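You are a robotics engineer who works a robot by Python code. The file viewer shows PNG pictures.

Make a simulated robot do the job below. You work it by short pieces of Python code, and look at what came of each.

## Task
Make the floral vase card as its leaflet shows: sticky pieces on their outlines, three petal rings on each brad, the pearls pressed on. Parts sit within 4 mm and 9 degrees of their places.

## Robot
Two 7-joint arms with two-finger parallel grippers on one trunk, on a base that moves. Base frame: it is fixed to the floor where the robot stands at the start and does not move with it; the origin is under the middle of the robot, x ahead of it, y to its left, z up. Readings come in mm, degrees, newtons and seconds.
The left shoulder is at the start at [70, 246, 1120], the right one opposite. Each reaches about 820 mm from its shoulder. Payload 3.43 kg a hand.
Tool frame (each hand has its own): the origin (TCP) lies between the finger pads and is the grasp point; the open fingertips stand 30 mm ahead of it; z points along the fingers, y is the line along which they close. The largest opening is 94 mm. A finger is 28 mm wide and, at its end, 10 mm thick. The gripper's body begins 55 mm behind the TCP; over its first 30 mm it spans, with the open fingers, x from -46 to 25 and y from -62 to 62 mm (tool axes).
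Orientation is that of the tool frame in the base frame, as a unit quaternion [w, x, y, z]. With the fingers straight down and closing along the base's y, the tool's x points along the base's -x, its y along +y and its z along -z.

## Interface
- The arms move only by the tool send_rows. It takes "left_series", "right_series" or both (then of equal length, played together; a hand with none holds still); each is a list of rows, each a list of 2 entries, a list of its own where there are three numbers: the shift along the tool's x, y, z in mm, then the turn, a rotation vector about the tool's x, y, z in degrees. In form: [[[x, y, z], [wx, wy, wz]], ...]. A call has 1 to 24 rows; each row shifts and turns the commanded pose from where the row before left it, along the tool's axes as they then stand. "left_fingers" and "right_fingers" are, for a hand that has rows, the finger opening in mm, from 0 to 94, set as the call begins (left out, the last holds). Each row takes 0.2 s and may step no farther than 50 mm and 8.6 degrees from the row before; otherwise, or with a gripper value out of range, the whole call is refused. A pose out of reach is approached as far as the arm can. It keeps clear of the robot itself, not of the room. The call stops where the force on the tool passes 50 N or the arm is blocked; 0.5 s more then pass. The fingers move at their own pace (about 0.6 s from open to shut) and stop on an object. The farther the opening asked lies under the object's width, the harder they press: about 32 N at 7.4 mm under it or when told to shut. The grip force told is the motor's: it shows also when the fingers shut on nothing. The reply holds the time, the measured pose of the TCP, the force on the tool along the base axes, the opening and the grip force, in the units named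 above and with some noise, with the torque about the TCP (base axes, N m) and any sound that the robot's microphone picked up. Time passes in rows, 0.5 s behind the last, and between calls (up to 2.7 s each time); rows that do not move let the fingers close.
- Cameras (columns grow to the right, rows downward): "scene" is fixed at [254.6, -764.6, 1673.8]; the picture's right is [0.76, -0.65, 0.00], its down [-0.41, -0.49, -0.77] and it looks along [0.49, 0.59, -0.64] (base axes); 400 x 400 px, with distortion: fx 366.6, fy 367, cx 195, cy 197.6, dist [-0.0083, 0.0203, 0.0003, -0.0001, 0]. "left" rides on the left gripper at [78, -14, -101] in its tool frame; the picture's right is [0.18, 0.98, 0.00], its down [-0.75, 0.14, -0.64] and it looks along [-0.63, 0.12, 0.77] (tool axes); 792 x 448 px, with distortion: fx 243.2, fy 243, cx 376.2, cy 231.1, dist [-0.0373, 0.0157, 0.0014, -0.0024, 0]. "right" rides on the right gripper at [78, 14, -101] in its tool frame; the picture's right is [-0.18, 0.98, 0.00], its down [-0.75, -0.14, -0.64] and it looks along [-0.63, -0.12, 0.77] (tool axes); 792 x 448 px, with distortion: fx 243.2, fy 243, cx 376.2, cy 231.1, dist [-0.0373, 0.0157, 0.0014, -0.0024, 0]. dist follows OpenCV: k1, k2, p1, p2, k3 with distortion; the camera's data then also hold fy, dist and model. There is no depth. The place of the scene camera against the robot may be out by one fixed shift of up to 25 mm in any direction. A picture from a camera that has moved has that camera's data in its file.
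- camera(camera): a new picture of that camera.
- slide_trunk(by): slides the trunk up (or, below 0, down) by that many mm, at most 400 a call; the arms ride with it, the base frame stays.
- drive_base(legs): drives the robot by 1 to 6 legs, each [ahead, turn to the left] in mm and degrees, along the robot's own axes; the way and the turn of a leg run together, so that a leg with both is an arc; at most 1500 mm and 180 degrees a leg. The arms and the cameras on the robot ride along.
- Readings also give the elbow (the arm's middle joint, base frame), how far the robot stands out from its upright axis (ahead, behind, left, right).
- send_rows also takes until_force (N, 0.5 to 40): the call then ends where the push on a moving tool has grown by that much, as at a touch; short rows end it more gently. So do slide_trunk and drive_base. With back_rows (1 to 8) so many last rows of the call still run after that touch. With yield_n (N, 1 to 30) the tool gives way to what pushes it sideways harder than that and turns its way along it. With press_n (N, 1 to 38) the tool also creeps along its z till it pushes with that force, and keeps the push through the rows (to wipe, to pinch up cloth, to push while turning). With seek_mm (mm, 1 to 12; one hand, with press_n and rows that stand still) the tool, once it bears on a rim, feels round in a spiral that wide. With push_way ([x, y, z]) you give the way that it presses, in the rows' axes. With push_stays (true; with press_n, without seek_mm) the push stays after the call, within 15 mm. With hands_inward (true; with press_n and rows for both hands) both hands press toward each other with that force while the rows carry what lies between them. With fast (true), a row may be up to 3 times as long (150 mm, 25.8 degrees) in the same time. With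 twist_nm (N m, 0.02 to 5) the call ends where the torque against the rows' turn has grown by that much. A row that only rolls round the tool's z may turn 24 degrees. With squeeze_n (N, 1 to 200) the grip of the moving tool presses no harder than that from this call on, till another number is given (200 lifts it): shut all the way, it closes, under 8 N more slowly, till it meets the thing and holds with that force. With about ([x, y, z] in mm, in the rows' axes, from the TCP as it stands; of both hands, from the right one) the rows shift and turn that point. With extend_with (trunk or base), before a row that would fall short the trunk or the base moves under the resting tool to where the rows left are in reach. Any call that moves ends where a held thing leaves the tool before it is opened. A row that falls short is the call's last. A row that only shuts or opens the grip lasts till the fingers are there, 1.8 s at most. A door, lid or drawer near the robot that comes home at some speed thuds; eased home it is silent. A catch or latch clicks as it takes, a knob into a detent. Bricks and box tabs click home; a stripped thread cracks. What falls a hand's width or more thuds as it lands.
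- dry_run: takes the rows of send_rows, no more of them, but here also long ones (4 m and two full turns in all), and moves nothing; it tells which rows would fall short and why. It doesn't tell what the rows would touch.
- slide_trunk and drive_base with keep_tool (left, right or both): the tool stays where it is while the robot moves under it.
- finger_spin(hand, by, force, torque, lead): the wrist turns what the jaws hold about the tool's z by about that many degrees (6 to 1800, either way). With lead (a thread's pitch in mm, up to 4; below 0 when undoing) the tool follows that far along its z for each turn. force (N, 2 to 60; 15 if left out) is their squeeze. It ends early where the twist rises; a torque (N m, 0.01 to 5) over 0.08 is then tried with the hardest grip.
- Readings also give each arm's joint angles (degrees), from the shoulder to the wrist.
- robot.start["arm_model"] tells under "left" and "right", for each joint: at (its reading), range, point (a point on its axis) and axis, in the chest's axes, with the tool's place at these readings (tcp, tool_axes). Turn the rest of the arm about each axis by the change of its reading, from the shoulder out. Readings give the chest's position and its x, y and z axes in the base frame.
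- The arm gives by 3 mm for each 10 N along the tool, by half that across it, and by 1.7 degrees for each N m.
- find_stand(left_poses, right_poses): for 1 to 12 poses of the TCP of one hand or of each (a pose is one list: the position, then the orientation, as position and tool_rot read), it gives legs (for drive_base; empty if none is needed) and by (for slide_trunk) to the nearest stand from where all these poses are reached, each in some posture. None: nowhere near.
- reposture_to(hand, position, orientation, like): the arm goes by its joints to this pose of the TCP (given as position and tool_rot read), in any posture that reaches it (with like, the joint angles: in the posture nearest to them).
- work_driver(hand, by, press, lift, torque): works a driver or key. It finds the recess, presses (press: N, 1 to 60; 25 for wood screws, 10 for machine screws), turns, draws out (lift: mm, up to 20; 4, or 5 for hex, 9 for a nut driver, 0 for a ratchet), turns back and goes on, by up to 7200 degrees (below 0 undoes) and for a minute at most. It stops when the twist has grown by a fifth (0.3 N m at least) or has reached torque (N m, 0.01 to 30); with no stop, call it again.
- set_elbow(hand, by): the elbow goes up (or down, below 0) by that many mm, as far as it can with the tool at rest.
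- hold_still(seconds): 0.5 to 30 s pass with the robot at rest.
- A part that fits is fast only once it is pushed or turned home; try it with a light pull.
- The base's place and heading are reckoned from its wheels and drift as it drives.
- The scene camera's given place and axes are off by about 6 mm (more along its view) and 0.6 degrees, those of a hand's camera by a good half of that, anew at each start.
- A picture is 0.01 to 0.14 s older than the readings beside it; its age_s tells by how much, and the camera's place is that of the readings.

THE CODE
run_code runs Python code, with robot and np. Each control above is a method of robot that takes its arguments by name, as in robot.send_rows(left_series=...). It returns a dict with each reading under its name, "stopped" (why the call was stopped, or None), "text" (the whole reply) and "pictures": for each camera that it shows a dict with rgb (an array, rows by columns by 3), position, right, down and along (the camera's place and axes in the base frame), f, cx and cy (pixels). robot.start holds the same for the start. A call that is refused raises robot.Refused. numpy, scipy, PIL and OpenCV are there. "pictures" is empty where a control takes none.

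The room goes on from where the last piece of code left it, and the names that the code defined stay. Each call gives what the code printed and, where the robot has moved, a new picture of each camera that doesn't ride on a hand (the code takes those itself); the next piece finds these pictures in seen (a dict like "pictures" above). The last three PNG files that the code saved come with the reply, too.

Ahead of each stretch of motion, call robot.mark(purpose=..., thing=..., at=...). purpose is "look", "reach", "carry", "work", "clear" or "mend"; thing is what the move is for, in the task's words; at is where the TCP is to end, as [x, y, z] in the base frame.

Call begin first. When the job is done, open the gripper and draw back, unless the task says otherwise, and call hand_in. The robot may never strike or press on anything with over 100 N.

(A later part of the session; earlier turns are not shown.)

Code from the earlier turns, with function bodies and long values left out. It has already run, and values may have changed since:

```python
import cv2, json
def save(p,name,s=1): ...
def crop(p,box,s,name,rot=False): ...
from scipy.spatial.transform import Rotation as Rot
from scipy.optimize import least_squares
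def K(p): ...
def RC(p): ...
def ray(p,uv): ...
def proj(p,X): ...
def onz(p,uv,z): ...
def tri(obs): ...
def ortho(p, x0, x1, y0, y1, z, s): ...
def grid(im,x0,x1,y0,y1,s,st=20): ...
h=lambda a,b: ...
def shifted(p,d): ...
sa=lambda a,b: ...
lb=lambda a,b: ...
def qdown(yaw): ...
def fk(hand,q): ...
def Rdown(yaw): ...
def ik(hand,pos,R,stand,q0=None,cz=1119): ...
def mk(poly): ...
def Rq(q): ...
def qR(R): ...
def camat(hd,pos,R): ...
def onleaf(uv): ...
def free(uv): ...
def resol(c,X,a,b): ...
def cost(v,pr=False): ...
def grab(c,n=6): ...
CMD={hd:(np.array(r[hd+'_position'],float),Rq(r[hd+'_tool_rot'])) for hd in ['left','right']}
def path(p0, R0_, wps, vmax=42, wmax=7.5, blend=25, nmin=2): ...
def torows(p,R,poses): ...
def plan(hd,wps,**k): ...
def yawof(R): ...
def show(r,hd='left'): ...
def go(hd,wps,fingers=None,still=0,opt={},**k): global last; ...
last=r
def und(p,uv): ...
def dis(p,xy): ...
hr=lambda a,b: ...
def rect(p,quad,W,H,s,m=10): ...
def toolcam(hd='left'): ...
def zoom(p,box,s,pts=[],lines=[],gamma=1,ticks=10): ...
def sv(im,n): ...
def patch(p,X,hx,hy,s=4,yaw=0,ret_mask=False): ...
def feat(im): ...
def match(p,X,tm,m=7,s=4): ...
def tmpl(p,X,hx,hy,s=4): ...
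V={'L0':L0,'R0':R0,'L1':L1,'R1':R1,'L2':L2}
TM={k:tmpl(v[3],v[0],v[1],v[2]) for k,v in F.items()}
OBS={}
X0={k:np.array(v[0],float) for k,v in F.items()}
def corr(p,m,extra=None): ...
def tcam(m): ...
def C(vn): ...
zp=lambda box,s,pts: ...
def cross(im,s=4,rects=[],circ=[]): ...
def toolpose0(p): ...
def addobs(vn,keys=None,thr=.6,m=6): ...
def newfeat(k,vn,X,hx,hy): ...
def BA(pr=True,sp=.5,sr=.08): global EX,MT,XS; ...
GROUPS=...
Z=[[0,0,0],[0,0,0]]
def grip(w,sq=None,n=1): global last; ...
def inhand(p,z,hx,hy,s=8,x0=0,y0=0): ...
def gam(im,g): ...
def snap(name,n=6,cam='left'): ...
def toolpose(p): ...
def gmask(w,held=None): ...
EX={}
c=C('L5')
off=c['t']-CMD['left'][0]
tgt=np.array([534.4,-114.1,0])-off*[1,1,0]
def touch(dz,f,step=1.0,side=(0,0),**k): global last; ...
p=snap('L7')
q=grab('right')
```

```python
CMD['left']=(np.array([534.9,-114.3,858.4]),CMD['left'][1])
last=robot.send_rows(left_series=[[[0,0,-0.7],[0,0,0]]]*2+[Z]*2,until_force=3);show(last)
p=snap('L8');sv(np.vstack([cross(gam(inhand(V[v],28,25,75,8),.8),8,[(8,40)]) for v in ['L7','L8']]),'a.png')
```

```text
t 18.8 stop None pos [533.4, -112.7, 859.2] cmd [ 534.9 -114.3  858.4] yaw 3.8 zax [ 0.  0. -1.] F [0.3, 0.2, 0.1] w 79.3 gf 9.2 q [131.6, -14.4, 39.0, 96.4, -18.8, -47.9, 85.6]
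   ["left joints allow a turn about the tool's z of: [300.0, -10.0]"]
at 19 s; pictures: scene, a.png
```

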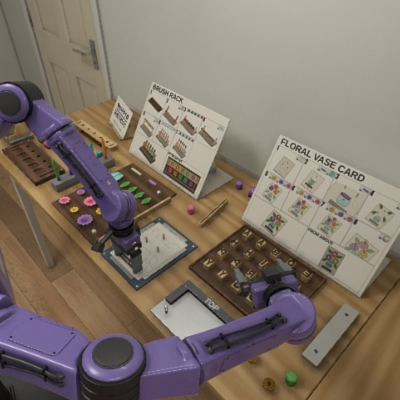

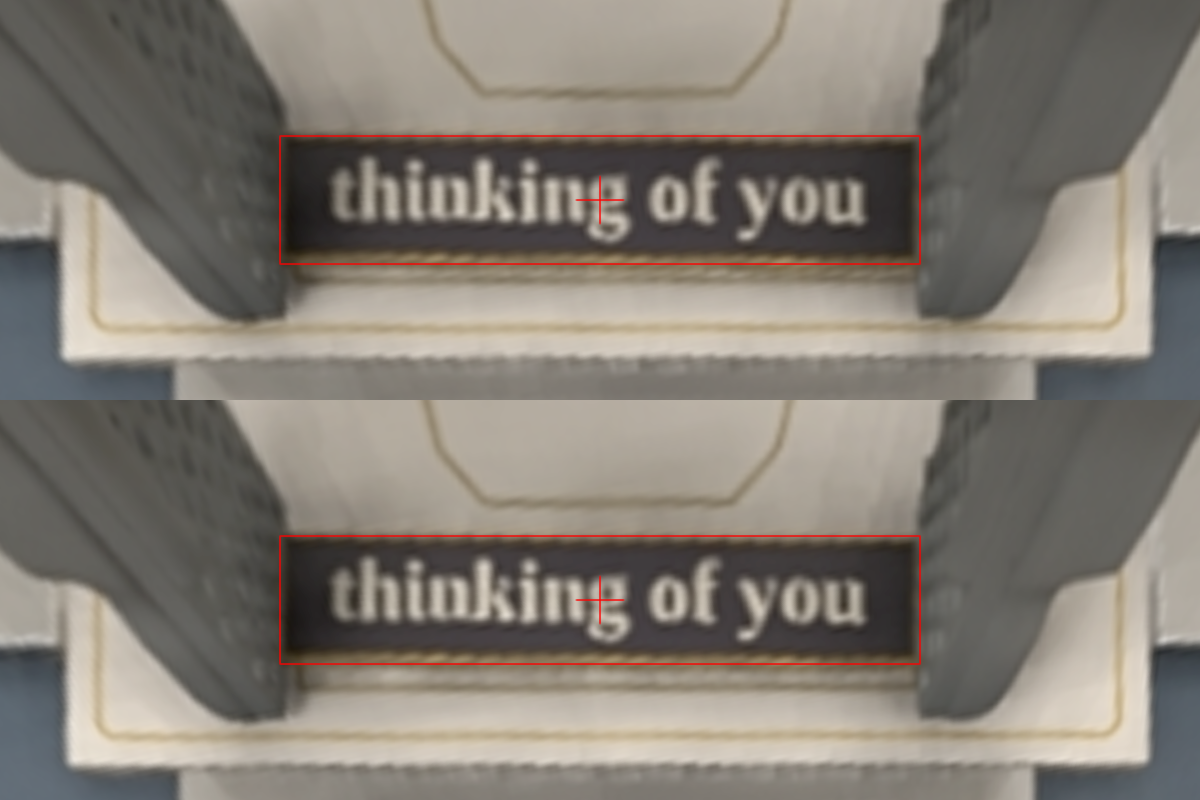

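```python
robot.mark(purpose='carry',thing='the banner',at=[534.4,-115.6,858.4])
last=robot.send_rows(left_series=[[[0.5,-1.3,0],[0,0,0]],[[0,0,1.5],[0,0,0]]]);
CMD['left']=(np.array([534.9,-114.3,858.3])+CMD['left'][1]@[.5,-1.3,0],CMD['left'][1]);show(last)
p=snap('L9')
grip(86)
p=snap('L10');sv(np.vstack([cross(gam(inhand(V[v],28,25,75,8),.8),8,[(8,40)]) for v in ['L9','L10']]),'a.png')
```

```text
t 19.5 stop None pos [533.0, -113.4, 858.5] cmd [ 534.5 -115.6  858.3] yaw 3.8 zax [ 0.  0. -1.] F [-0.6, 0.1, 0.4] w 79.3 gf 9.5 q [131.5, -14.6, 39.0, 96.2, -18.8, -47.9, 85.6]
   ["left joints allow a turn about the tool's z of: [300.0, -10.0]"]
t 20.3 stop None pos [533.2, -113.6, 858.4] cmd [ 534.5 -115.6  858.3] yaw 3.8 zax [-0.002 -0.    -1.   ] F [-0.1, 1.1, 3.1] w 87.2 gf 0.2 q [131.4, -14.7, 39.0, 96.0, -18.7, -48.0, 85.6]
   ["left joints allow a turn about the tool's z of: [300.0, -10.0]"]
at 20 s; pictures: scene, a.png
```

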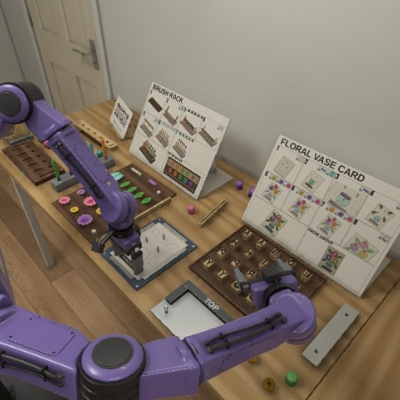

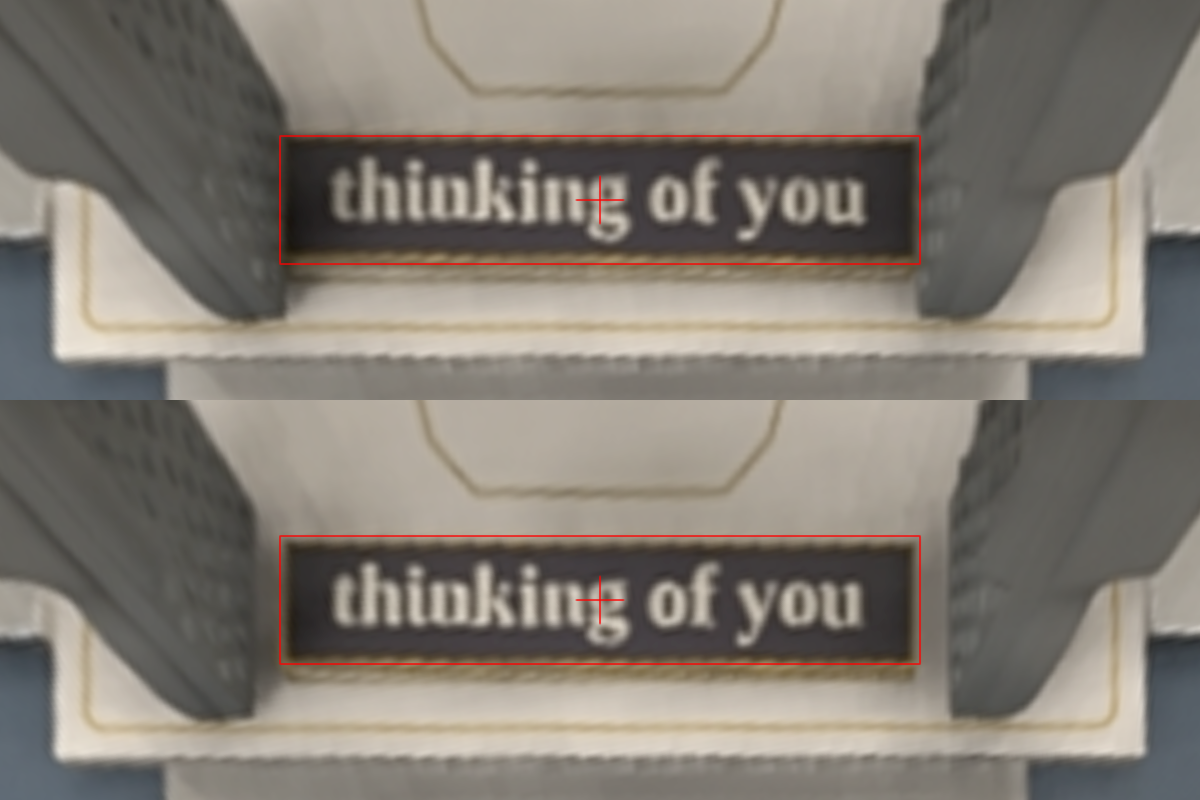

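```python
robot.mark(purpose='work',thing='the banner',at=[534.5,-115.6,860])
go('left',[(CMD['left'][0]+[0,0,7.5],None)],nmin=1)
touch(11,12,step=1.1,left_fingers=40)
p=snap('L11');q=grab('right');sv(cross(gam(inhand(p,30,25,75,8),.8),8,[(8,40)]),'a.png');sv(zoom(q,(580,10,720,110),8,ticks=0,gamma=.8)[::-1,::-1],'b.png')
```

```text
t 21.2 stop None pos [532.5, -112.7, 864.9] cmd [ 534.5 -115.6  865.8] yaw 3.8 zax [-0.002 -0.    -1.   ] F [0.9, -1.2, 0.4] w 87.3 gf 0.0 q [132.3, -14.2, 39.4, 96.4, -18.2, -48.7, 85.6]
   ["left joints allow a turn about the tool's z of: [300.0, -10.0]"]
t 23.6 stop stopped in row 10 (left hand): the force on the tool changed by as much as was asked; the commanded pose now lies on the row's line, as far along as the tool got pos [532.7, -112.8, 861.0] cmd [ 534.5 -115.6  854.8] yaw 3.9 zax [ 0.  0. -1.] F [-0.7, 0.3, 0.4] w 54.2 gf 0.1 q [132.0, -14.6, 39.0, 96.3, -18.2, -48.1, 85.4]
   ["left joints allow a turn about the tool's z of: [300.0, -10.0]", "stopped in row 10 (left hand): the force on the tool changed by as much as was asked; the commanded pose now lies on the row's line, as far along as the tool got"]
[-0.02, 0.01, 0.04]
at 24 s; pictures: scene, a.png, b.png
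```

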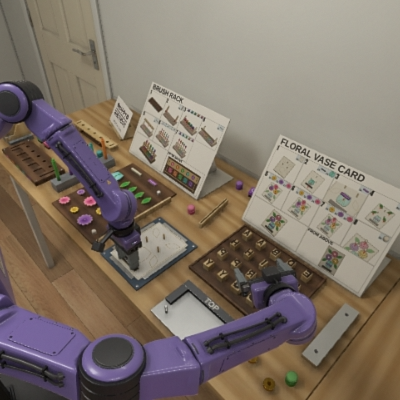

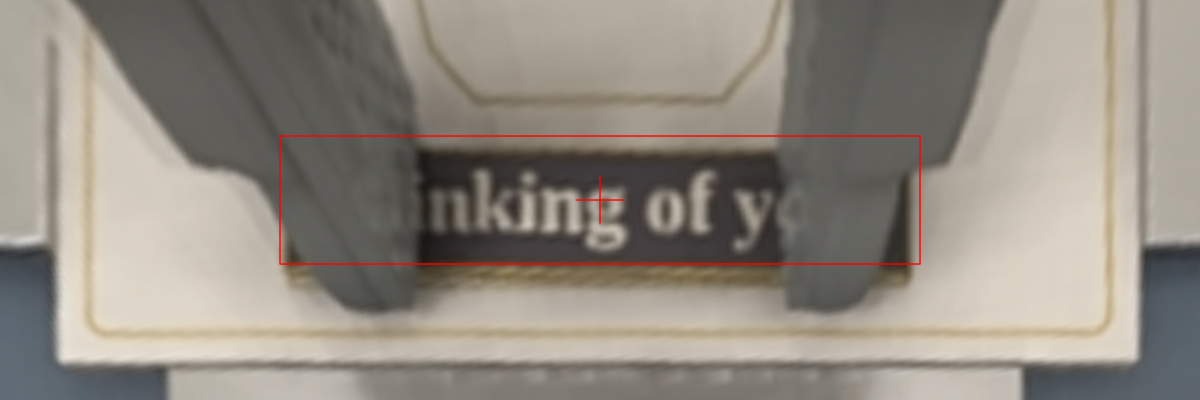

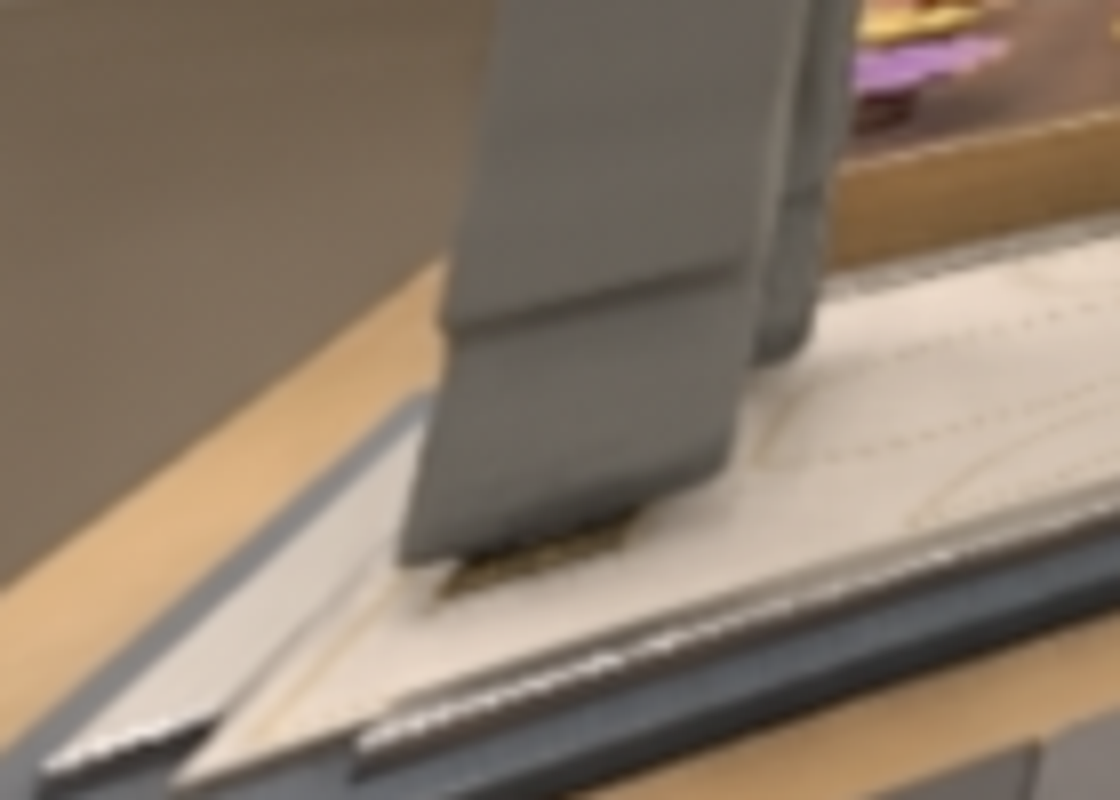

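```python
CMD['left']=(np.array([534.5,-115.6,860.4]),CMD['left'][1])
p=snap('L11')
last=robot.send_rows(left_series=[Z,Z,[[0,0.8,0],[0,0,0]],[[0,0.8,0],[0,0,0]],Z,Z],press_n=4);show(last)
p=snap('L12');sv(np.vstack([cross(gam(inhand(V[v],30,25,75,8),.8),8,[(8,40)]) for v in ['L11','L12']]),'a.png')
```

```text
t 25.6 stop None pos [533.0, -111.4, 860.7] cmd [ 534.5 -115.6  860.4] yaw 3.9 zax [ 0.002 -0.002 -1.   ] F [0.9, -1.5, 5.5] w 41.7 gf 0.1 q [132.2, -14.5, 38.9, 96.7, -18.3, -47.6, 85.3]
   ["left joints allow a turn about the tool's z of: [300.0, -10.0]"]
at 26 s; pictures: scene, a.png
```

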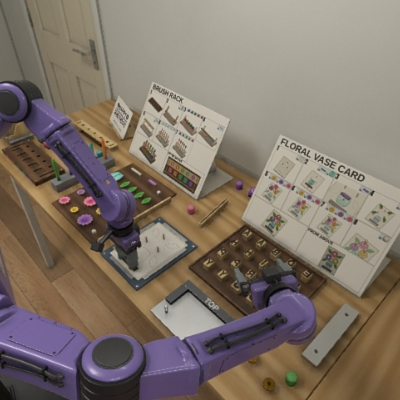

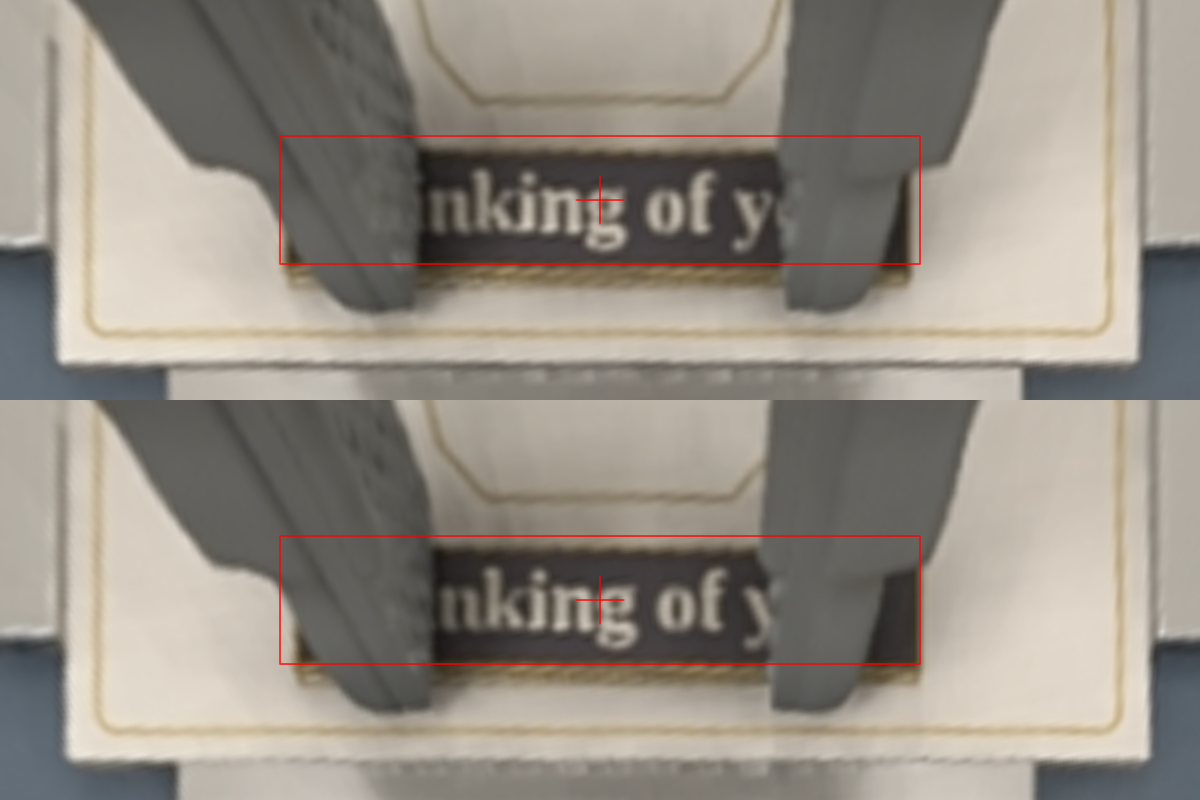

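```python
def loc(vn,keys=None,thr=.7,m=5,sp=1.5,pr=True):
    for it in range(2):
        c=C(vn);ks=[];uv=[]
        for k in (keys or TM):
            if k not in XS or k in GONE: continue
            mm=match(c,XS[k],TM[k],m)
            if mm and mm[1]>thr: ks.append(k);uv.append(mm[0])
        if not ks: print('no features');return C(vn)
        X=np.array([XS[k] for k in ks]);uv=np.array(uv)
        f=lambda e:np.r_[(proj(corr(V[vn],MT['left'],e),X)-uv).ravel()/.35,e/([sp]*3+[.1]*3)]
        r=least_squares(f,np.zeros(6),loss='soft_l1',f_scale=1.5);EX[vn]=r.x
    for k,u in zip(ks,uv): OBS[vn,k]=u
    c=C(vn);sd=np.sqrt(np.diag(np.linalg.inv(r.jac.T@r.jac)))
    if pr: print(vn,'true',c['t'].round(2),'true-cmd',(c['t']-V[vn]['cmd'][0]).round(2),'sd',sd[:3].round(2),'yaw %.2f'%yawof(c['R']),{k:np.round(d*.35,1).tolist() for k,d in zip(ks,r.fun[:-6].reshape(-1,2))})
    return c
GONE={'banner','cban','cbanL','cbanR'}
last=robot.send_rows(left_series=[Z]*4,press_n=14);show(last)
CMD['left']=(np.array([534.4,-114.0,860.0]),CMD['left'][1])
robot.mark(purpose='reach',thing='the vase',at=[710,265.5,865])
go('left',[([534.4,-114,900],None),([560,-50,918],None),([690,225,912],None),([710,265.3,893],Rdown(4.0))],fingers=60,blend=35,opt=dict(squeeze_n=200))
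p=snap('L13');p['mask']=gmask(60);save(p,'a.png',2)
c=loc('L13')
sv(cross(patch(c,(710,265.5,837.7),45,45,10,4),10,[(28,25)]),'b.png')
q=grab('right');sv(zoom(q,(480,10,720,130),5,ticks=0,gamma=.8)[::-1,::-1],'c.png')
```

```text
t 26.8 stop None pos [533.0, -110.9, 860.5] cmd [ 534.5 -115.6  860.4] yaw 3.9 zax [ 0.006 -0.004 -1.   ] F [-0.3, 1.6, 15.3] w 40.3 gf 2.3 q [132.1, -14.6, 38.8, 96.6, -18.3, -47.4, 85.2]
   ["left joints allow a turn about the tool's z of: [300.0, -10.0]"]
t 29.8 stop None pos [707.9, 269.1, 888.3] cmd [710.  265.3 893. ] yaw 3.9 zax [ 0.  0. -1.] F [0.4, 0.6, 0.3] w 60.2 gf 0.1 q [133.3, 34.8, 14.5, 89.8, -28.2, -61.8, 43.2]
   ["left joints allow a turn about the tool's z of: [240.0, -180.0]"]
L13 true [708.6 267.2 888.5] true-cmd [-1.4  1.9 -4.5] sd [0.27 0.19 0.36] yaw 4.03 {'vase': [0.1, -0.3], 'leaf2': [-0.5, -0.4], 'vaseT': [-0.1, 0.1], 'leaf2t': [0.1, 0.4], 'leaf3t': [0.3, 0.1]}
at 30 s; pictures: scene, a.png, b.png, c.png
```

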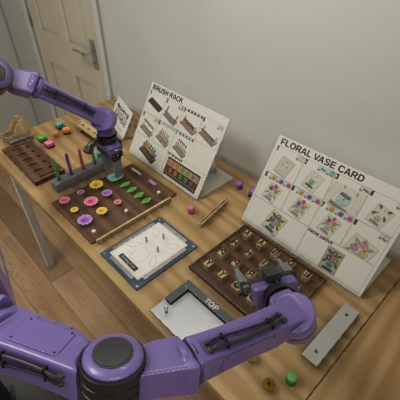

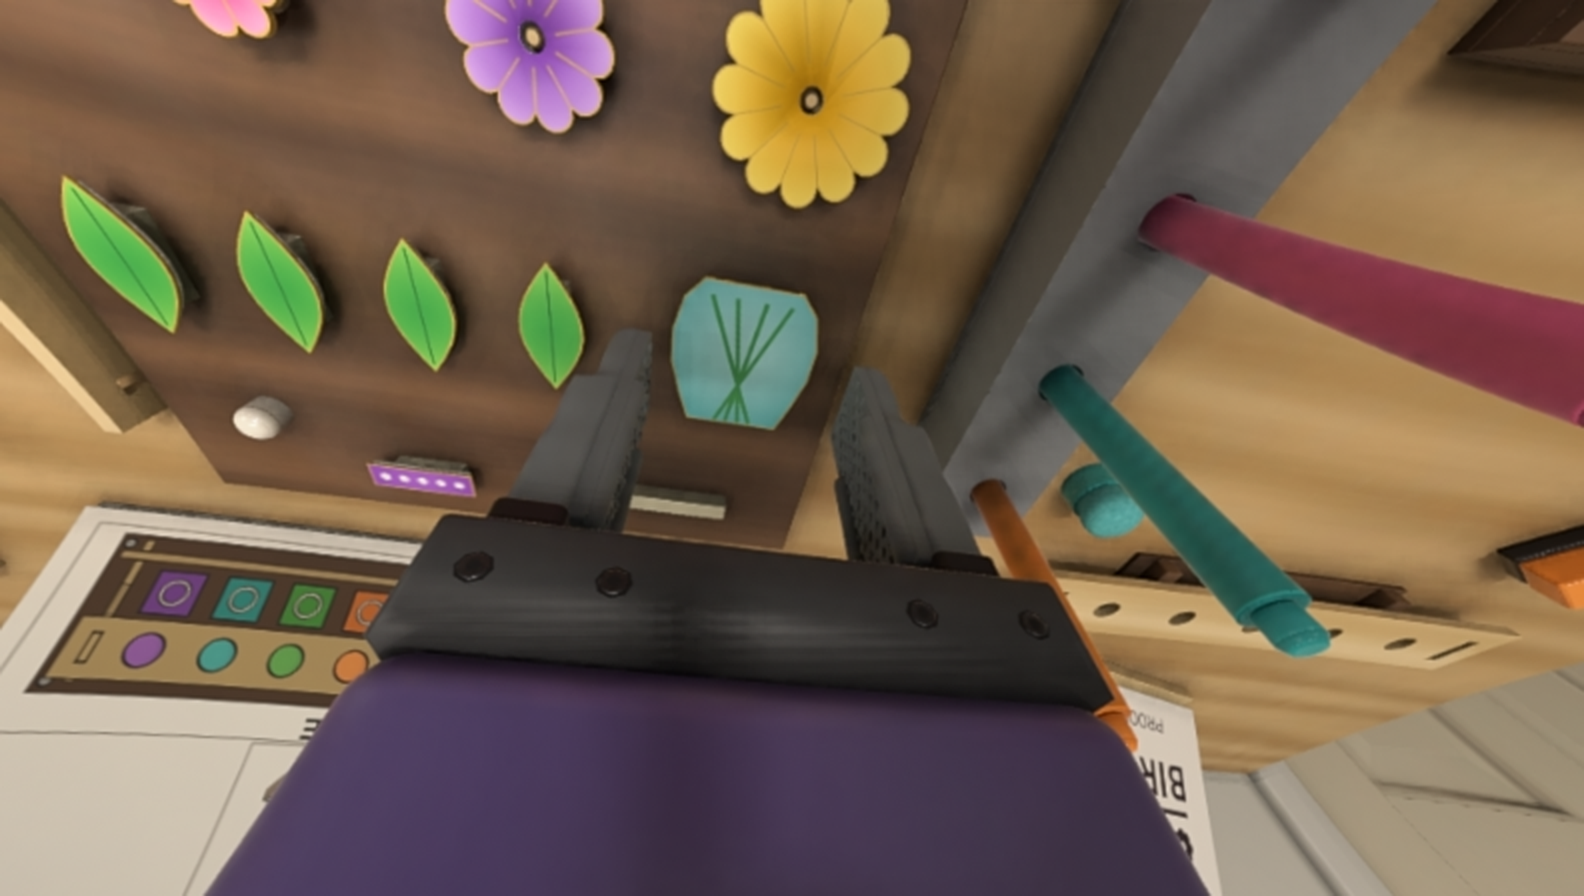

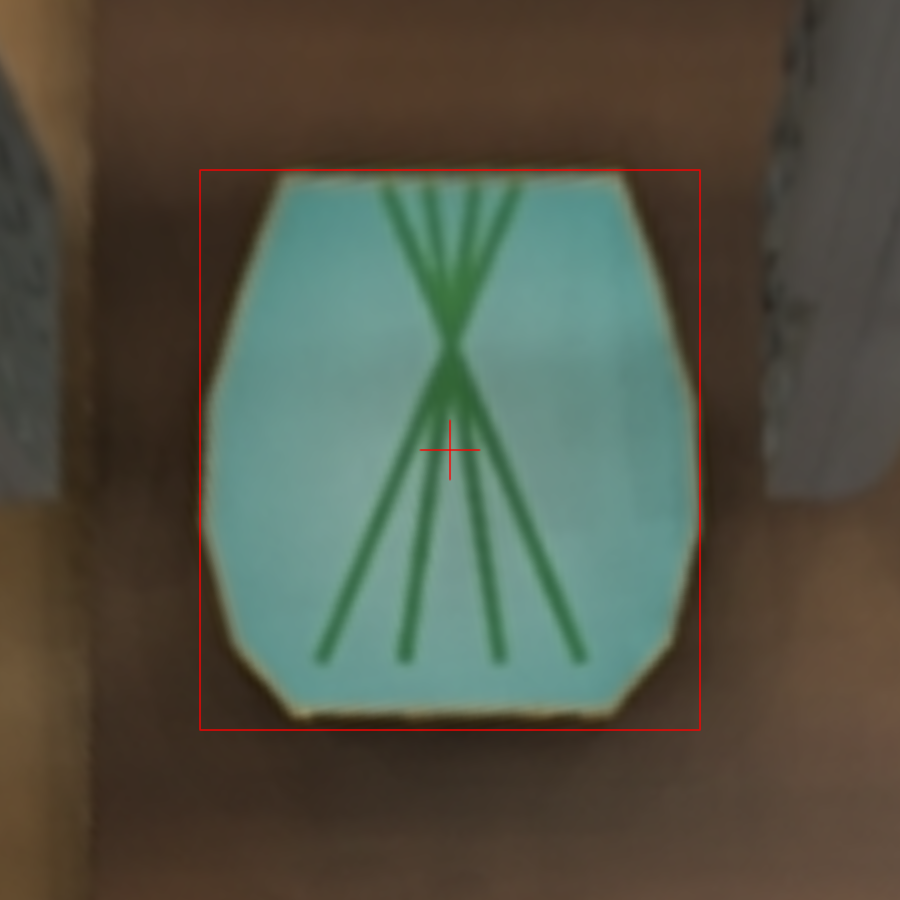

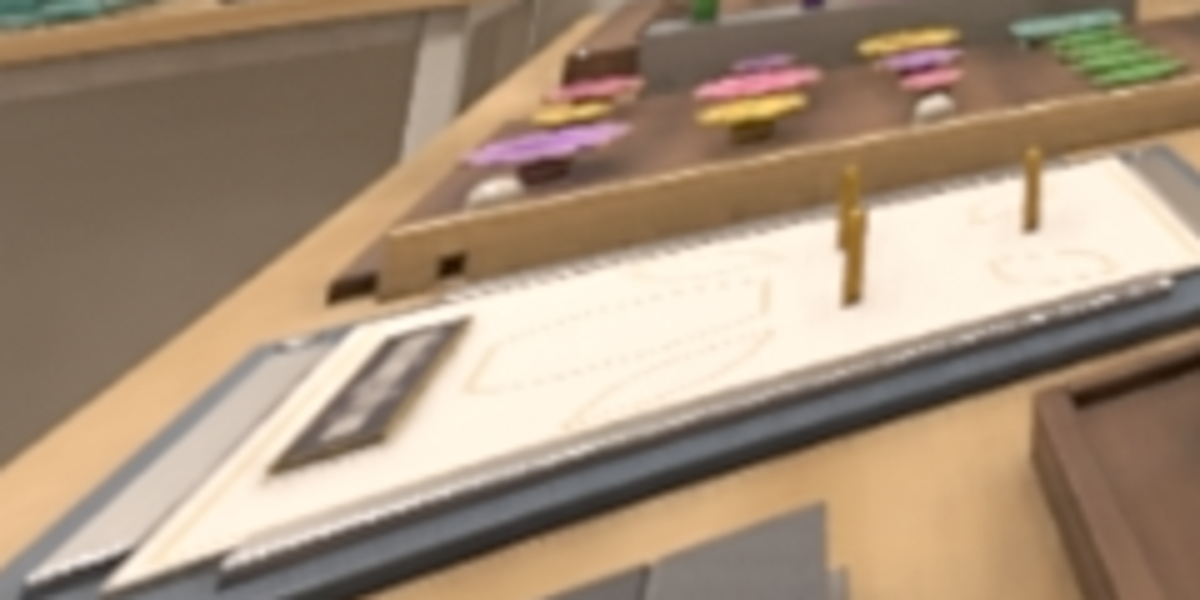

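```python
def sync(vn):
    c=C(vn);CMD['left']=(c['t'].copy(),CMD['left'][1]);return c
V['L13']['cmd']=(c['t'].copy(),CMD['left'][1]);EX.pop('L13');c=loc('L13');sync('L13')
for v in ['L6','L7','L8','L9','L10','L11','L12']: V.pop(v,None)
robot.mark(purpose='reach',thing='the vase',at=[707,265.2,865.3])
go('left',[([707,265.2,874],None),([707,265.2,865.3],None)],vmax=16)
p=snap('L14');p['mask']=gmask(60);c=loc('L14')
grip(0,10)
p=snap('L15');sv(cross(gam(inhand(p,27.6,40,50,10,x0=-3.5),.8),10,[(27.5,25)]),'a.png')
```

```text
L13 true [708.63 267.21 888.4 ] true-cmd [ 0.03  0.01 -0.1 ] sd [0.26 0.19 0.36] yaw 4.02 {'vase': [0.1, -0.3], 'leaf2': [-0.6, -0.4], 'vaseT': [-0.1, 0.2], 'leaf2t': [0.1, 0.4], 'leaf3t': [0.3, 0.1]}
t 31.0 stop None pos [707.1, 265.0, 864.9] cmd [707.  265.2 865.3] yaw 3.9 zax [ 0.002  0.    -1.   ] F [0.0, 0.7, -0.2] w 60.2 gf 0.1 q [130.3, 34.0, 14.5, 89.4, -29.4, -58.4, 42.7]
   ["left joints allow a turn about the tool's z of: [240.0, -180.0]"]
L14 true [708.24 264.42 865.83] true-cmd [ 1.24 -0.78  0.53] sd [0.25 0.16 0.3 ] yaw 4.04 {'vase': [0.2, -0.4], 'leaf2': [-0.8, -0.1], 'vaseT': [-0.1, 0.1], 'leaf2t': [0.2, 0.4], 'leaf3t': [0.3, 0.0]}
t 32.2 stop None pos [706.7, 264.7, 864.5] cmd [707.  265.2 865.3] yaw 3.9 zax [ 0.002  0.004 -1.   ] F [-0.8, 0.0, -0.1] w 49.2 gf 8.4 q [130.0, 34.8, 15.4, 89.5, -30.6, -59.0, 43.7]
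   ["left joints allow a turn about the tool's z of: [240.0, -180.0]"]
at 32 s; pictures: scene, a.png
```

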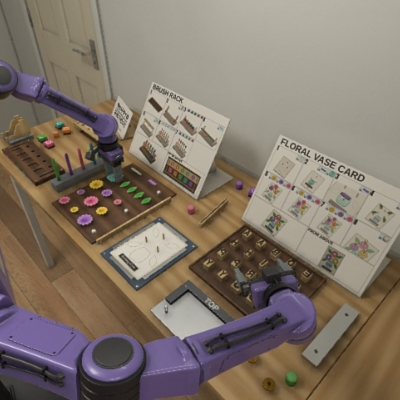

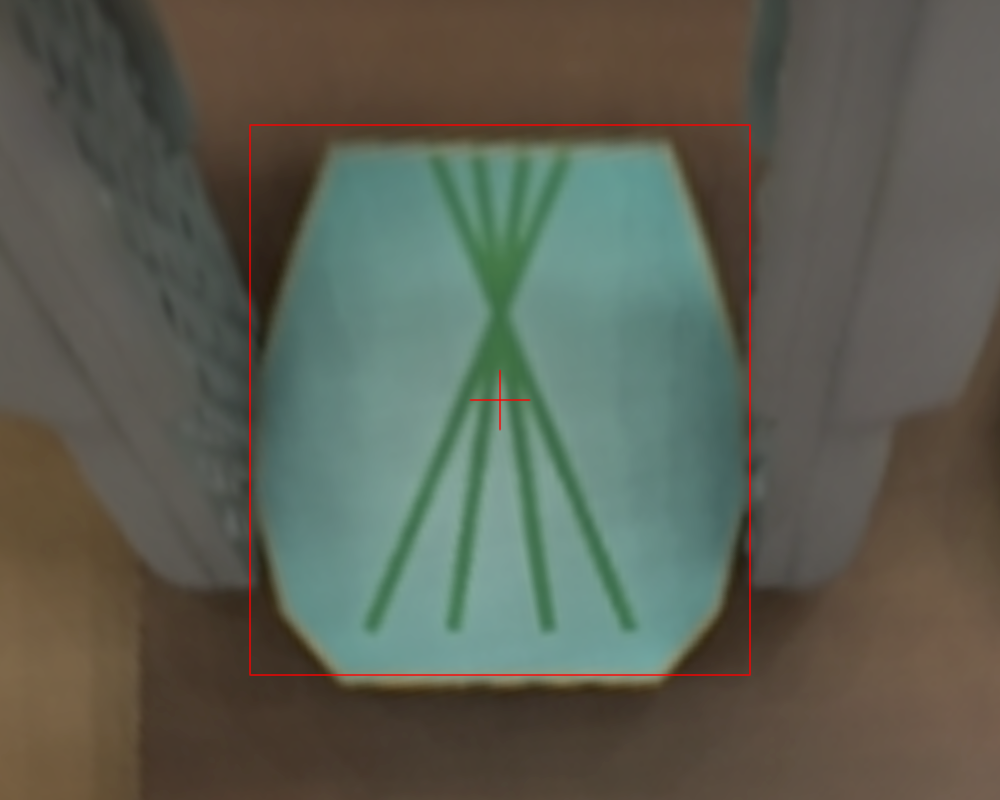

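```python
GONE|={'vase','vaseT'}
robot.mark(purpose='carry',thing='the vase',at=[575.3,-111.6,858.5])
go('left',[([707,265.2,903],None),([680,205,915],None),([590,-60,912],None),([575.5,-112,886],Rdown(3.8))],blend=35)
p=snap('L16');p['mask']=gmask(49.2,(31,26));save(p,'a.png',2)
c=loc('L16');print(c['t'])
b=(500,660,-200,-20);sv(grid(ortho(c,*b,828,6),*b,6,10),'b.png')
sv(cross(gam(inhand(p,27.6,40,50,10,x0=-2.2),.8),10,[(27,25)]),'c.png')
```

```text
t 35.3 stop None pos [575.9, -111.8, 886.7] cmd [ 575.5 -112.   886. ] yaw 3.9 zax [ 0.002  0.004 -1.   ] F [-0.3, -0.5, 0.9] w 49.2 gf 8.3 q [130.5, -12.1, 38.1, 89.1, -14.6, -56.0, 81.8]
   ["left joints allow a turn about the tool's z of: [300.0, -30.0]"]
L16 true [ 575.88 -112.72  887.49] true-cmd [ 0.38 -0.72  1.49] sd [0.65 0.85 0.69] yaw 3.90 {'leaf1': [-0.1, 0.2], 'yelL': [0.1, -0.1], 'purM': [0.0, -0.0], 'pinkS': [-0.0, 0.0], 'leaf1t': [-0.0, 0.0]}
[ 575.87506734 -112.72035025  887.49041648]
at 35 s; pictures: scene, a.png, b.png, c.png
```

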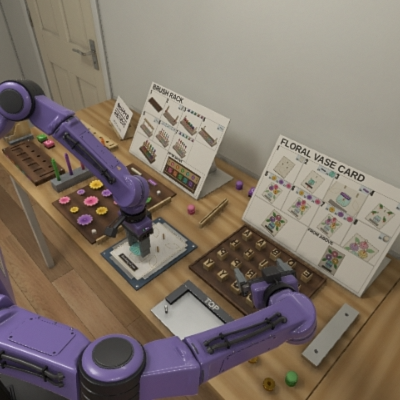

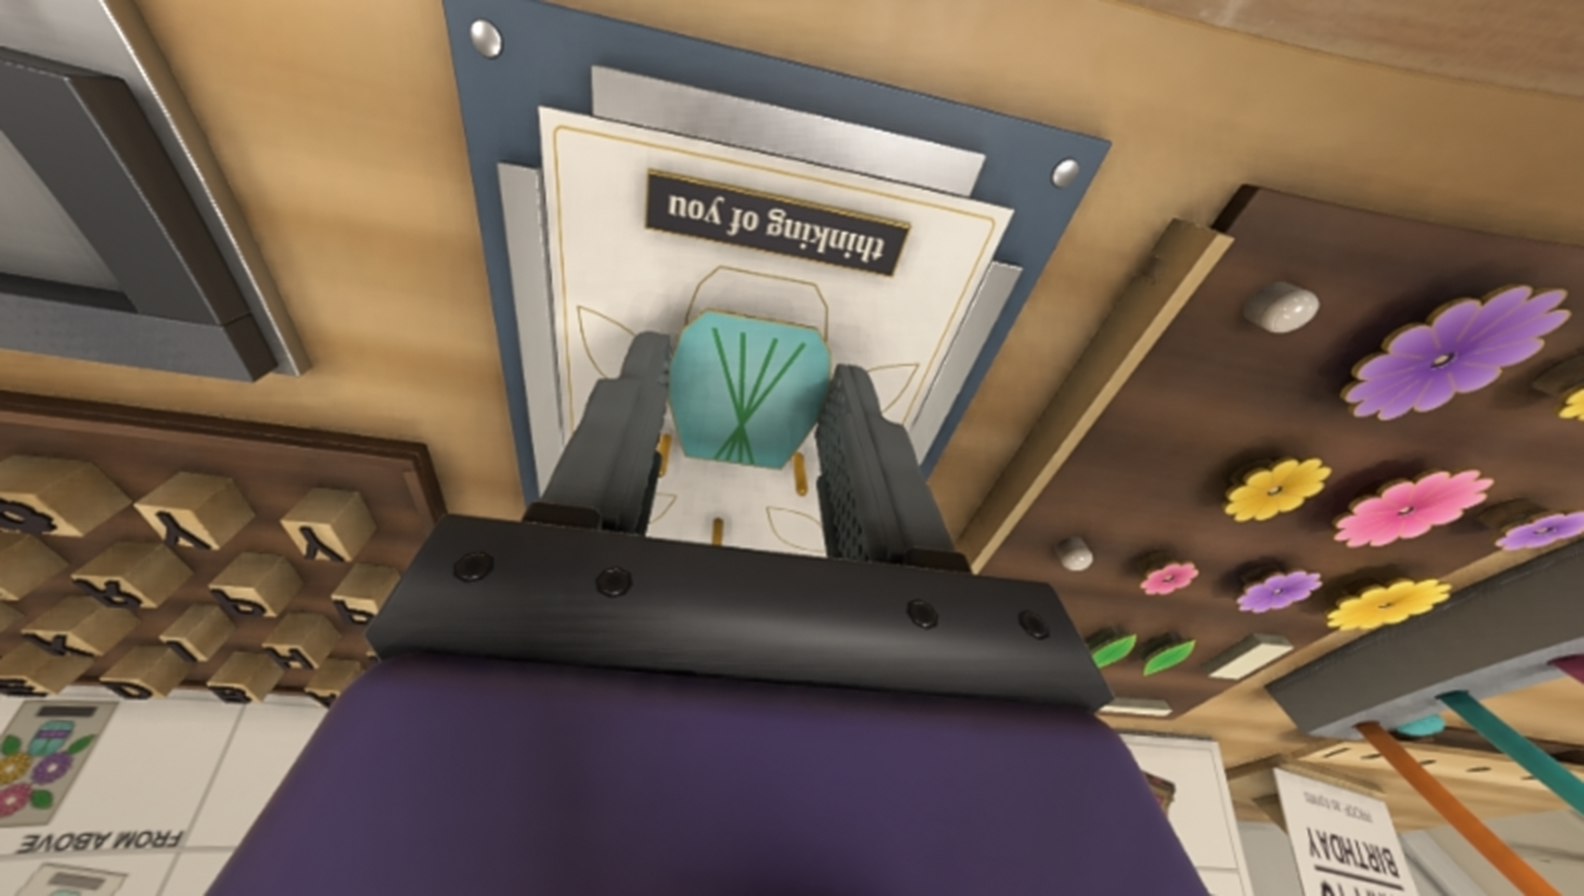

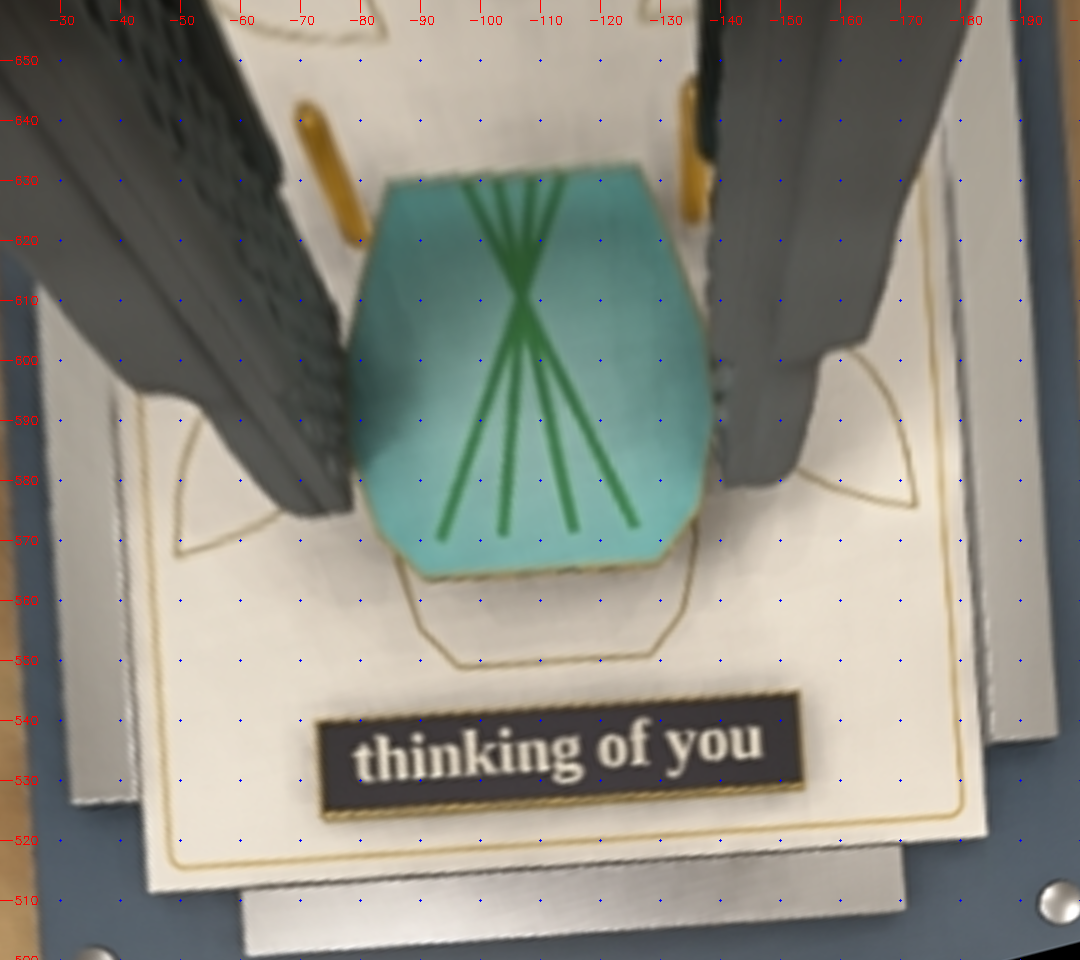

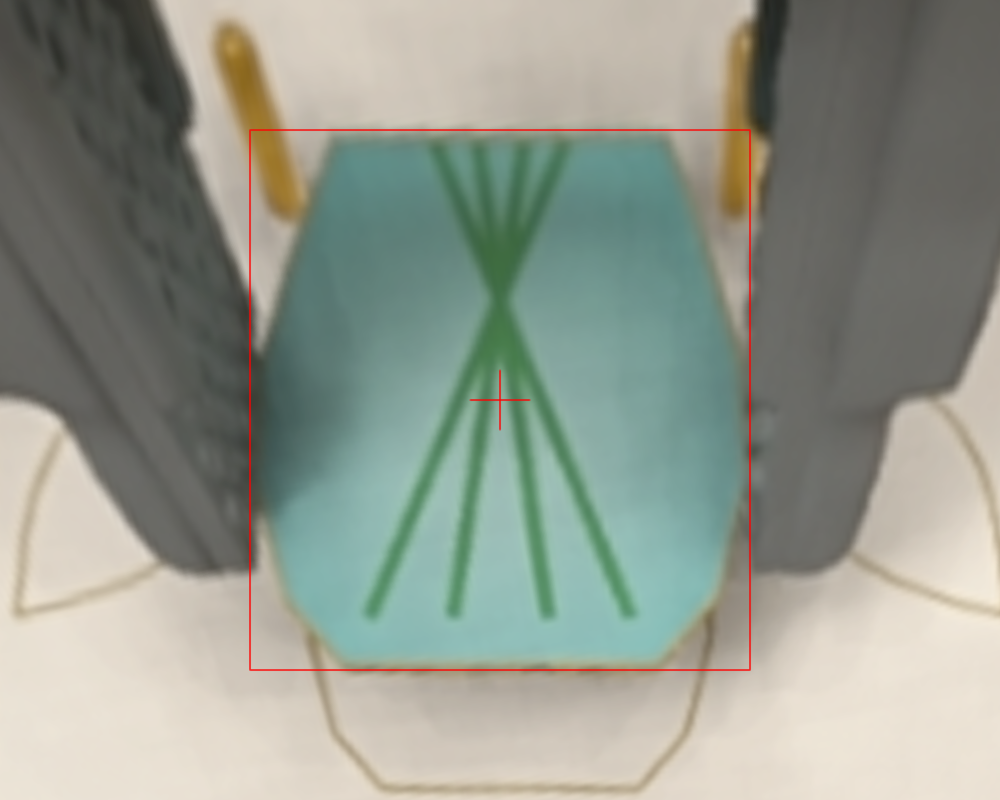

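```python
def newfeat(k,vn,X,hx,hy,views=None):
    X=np.array(X,float);X0[k]=X;XS[k]=X;TM[k]=tmpl(C(vn),X,hx,hy)
    for key in [q for q in OBS if q[1]==k]: del OBS[key]
    for v in (views or V):
        c=C(v);Xv=X+([-2.6,.4,0] if v in('L0','R0') else 0)
        if v=='R2': continue
        mm=match(c,Xv,TM[k],4)
        if mm and mm[1]>.7: OBS[v,k]=mm[0]
    print(k,[v for v in V if (v,k) in OBS])
V.pop('L15')
newfeat('kBL','L16',(517,-50,828),8,8);newfeat('kBR','L16',(526,-179,828),8,8)
newfeat('banC','L16',(534.5,-113.3,830),6,36,['L16'])
newfeat('l3tip','L16',(571,-54,828),7,7);newfeat('l4tip','L16',(579,-168,828),7,7)
GROUPS[0]+=['kBL','kBR','l3tip','l4tip']
c=sync('L16')
def setdown(xy,z,R=None):
    p=CMD['left'][0];return go('left',[([xy[0],xy[1],min(p[2],z+9)],R),([xy[0],xy[1],z],None)],vmax=16)
def letgo(w,up=7,still=2):
    global last
    p,R=CMD['left'];last=robot.send_rows(left_series=[Z]*still+[[[0,0,-up],[0,0,0]]],left_fingers=w,squeeze_n=200);CMD['left']=(p-R[:,2]*up,R);show(last)
def pressdown(w,ztop,depth=4,wait=2):
    global last
    p,R=CMD['left'];d=p[2]-(ztop+30)
    rows=[Z]*wait+[[[0,0,d-1],[0,0,0]],[[0,0,1+depth/2],[0,0,0]],[[0,0,depth/2],[0,0,0]],Z,Z]
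    last=robot.send_rows(left_series=rows,left_fingers=w,squeeze_n=200);CMD['left']=(p+R[:,2]*(d+depth),R);show(last)
setdown((574.6,-110.9),858.8)
p=snap('L17');p['mask']=gmask(49.2,(31,26));c=loc('L17')
sv(cross(gam(inhand(p,28,45,50,10,x0=-2.2),.8),10,[(27,25)]),'a.png')
```

```text
kBL ['L0', 'R0', 'R1', 'L5', 'L16']
kBR ['R0', 'R1', 'L5', 'L16']
banC ['L16']
l3tip ['L0', 'R0', 'R1']
l4tip ['R1', 'L16']
t 36.5 stop None pos [573.7, -109.9, 858.7] cmd [ 574.6 -110.9  858.8] yaw 3.9 zax [ 0.002  0.004 -1.   ] F [-0.9, -0.3, 0.3] w 49.2 gf 7.7 q [127.8, -13.7, 36.1, 88.9, -16.3, -52.1, 80.9]
   ["left joints allow a turn about the tool's z of: [290.0, -20.0]"]
L17 true [ 574.63 -111.2   859.81] true-cmd [ 0.03 -0.3   1.01] sd [0.11 0.11 0.23] yaw 3.84 {'leaf1': [-0.1, 0.2], 'yelL': [0.1, -0.1], 'purM': [-0.1, -0.0], 'pinkS': [-0.1, -0.0], 'leaf1t': [-0.1, 0.0], 'kBL': [0.1, 0.1], 'kBR': [-0.1, -0.0], 'banC': [0.0, -0.0]}
at 37 s; pictures: scene, a.png
```

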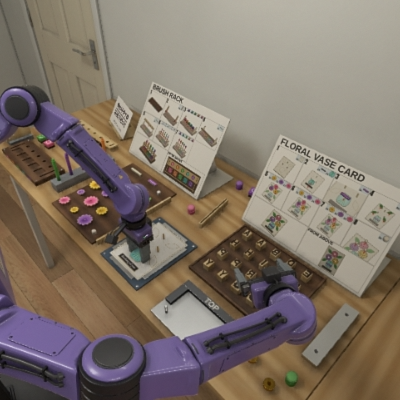

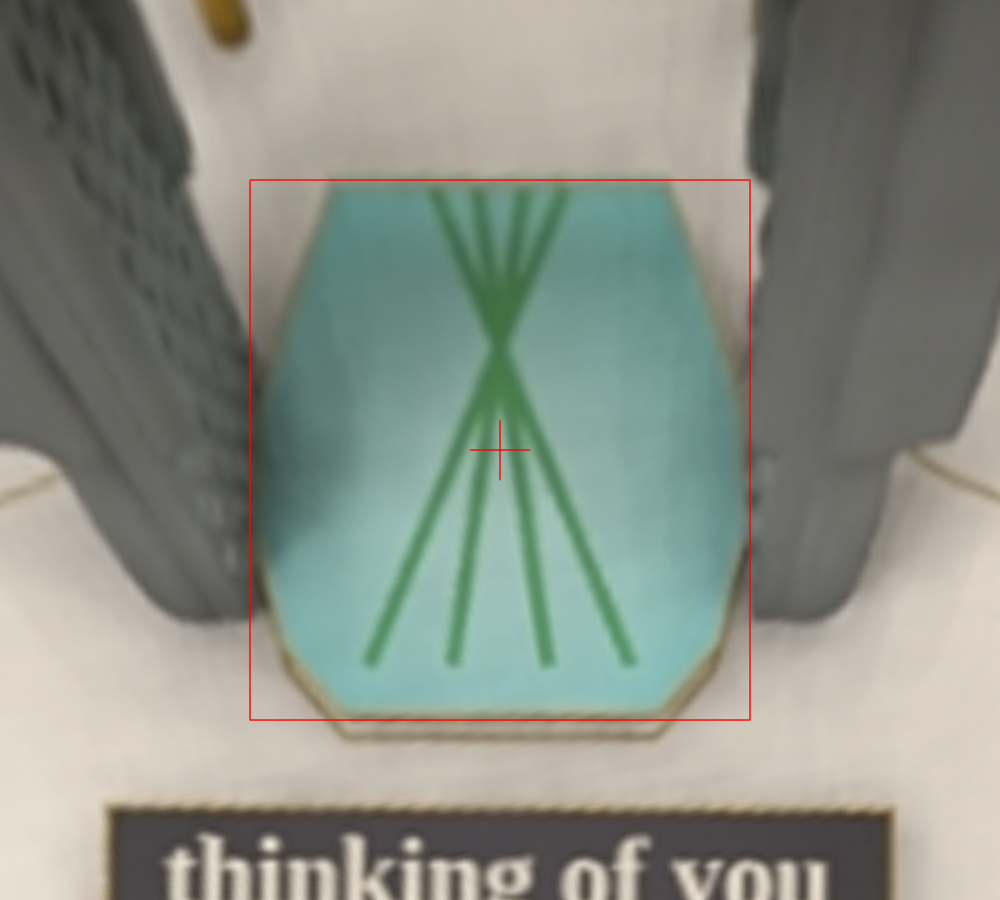

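```python
sync('L17')
go('left',[(CMD['left'][0]+[0,0.2,-1.5],None)],nmin=1)
letgo(57)
robot.mark(purpose='work',thing='the vase',at=[574.6,-111,860])
pressdown(20,830)
p=snap('L18');p['mask']=gmask(20);c=loc('L18',keys=['kBL','kBR','banC','l3tip','l4tip'])
sv(cross(patch(c,(576.75,-110.7,830),45,50,10,3.8),10,[(27,25)]),'a.png')
```

```text
t 37.0 stop None pos [573.7, -109.9, 858.5] cmd [ 574.6 -111.   858.3] yaw 3.9 zax [ 0.002  0.002 -1.   ] F [0.0, 0.9, 4.0] w 49.2 gf 8.3 q [127.7, -13.7, 36.1, 88.9, -16.3, -52.0, 80.9]
   ["left joints allow a turn about the tool's z of: [290.0, -20.0]"]
t 38.8 stop None pos [574.4, -110.1, 862.0] cmd [ 574.6 -111.   865.3] yaw 3.9 zax [-0.     0.002 -1.   ] F [-0.5, -0.1, 0.0] w 57.2 gf 0.1 q [128.3, -13.4, 36.3, 89.0, -15.9, -52.5, 80.8]
   ["left joints allow a turn about the tool's z of: [290.0, -20.0]"]
t 40.6 stop None pos [574.5, -109.2, 861.7] cmd [ 574.6 -111.   856. ] yaw 4.0 zax [ 0.004  0.    -1.   ] F [-0.5, 1.6, 16.0] w 20.1 gf 0.0 q [127.9, -13.7, 36.1, 88.6, -15.9, -52.3, 80.6]
   ["left joints allow a turn about the tool's z of: [290.0, -20.0]"]
L18 true [ 574.97 -109.83  862.54] true-cmd [0.34 1.16 6.54] sd [0.11 0.12 0.22] yaw 3.81 {'kBL': [0.0, 0.1], 'kBR': [0.1, -0.1], 'banC': [0.1, -0.1], 'l3tip': [-0.1, 0.2], 'l4tip': [-0.1, -0.1]}
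at 41 s; pictures: scene, a.png
```

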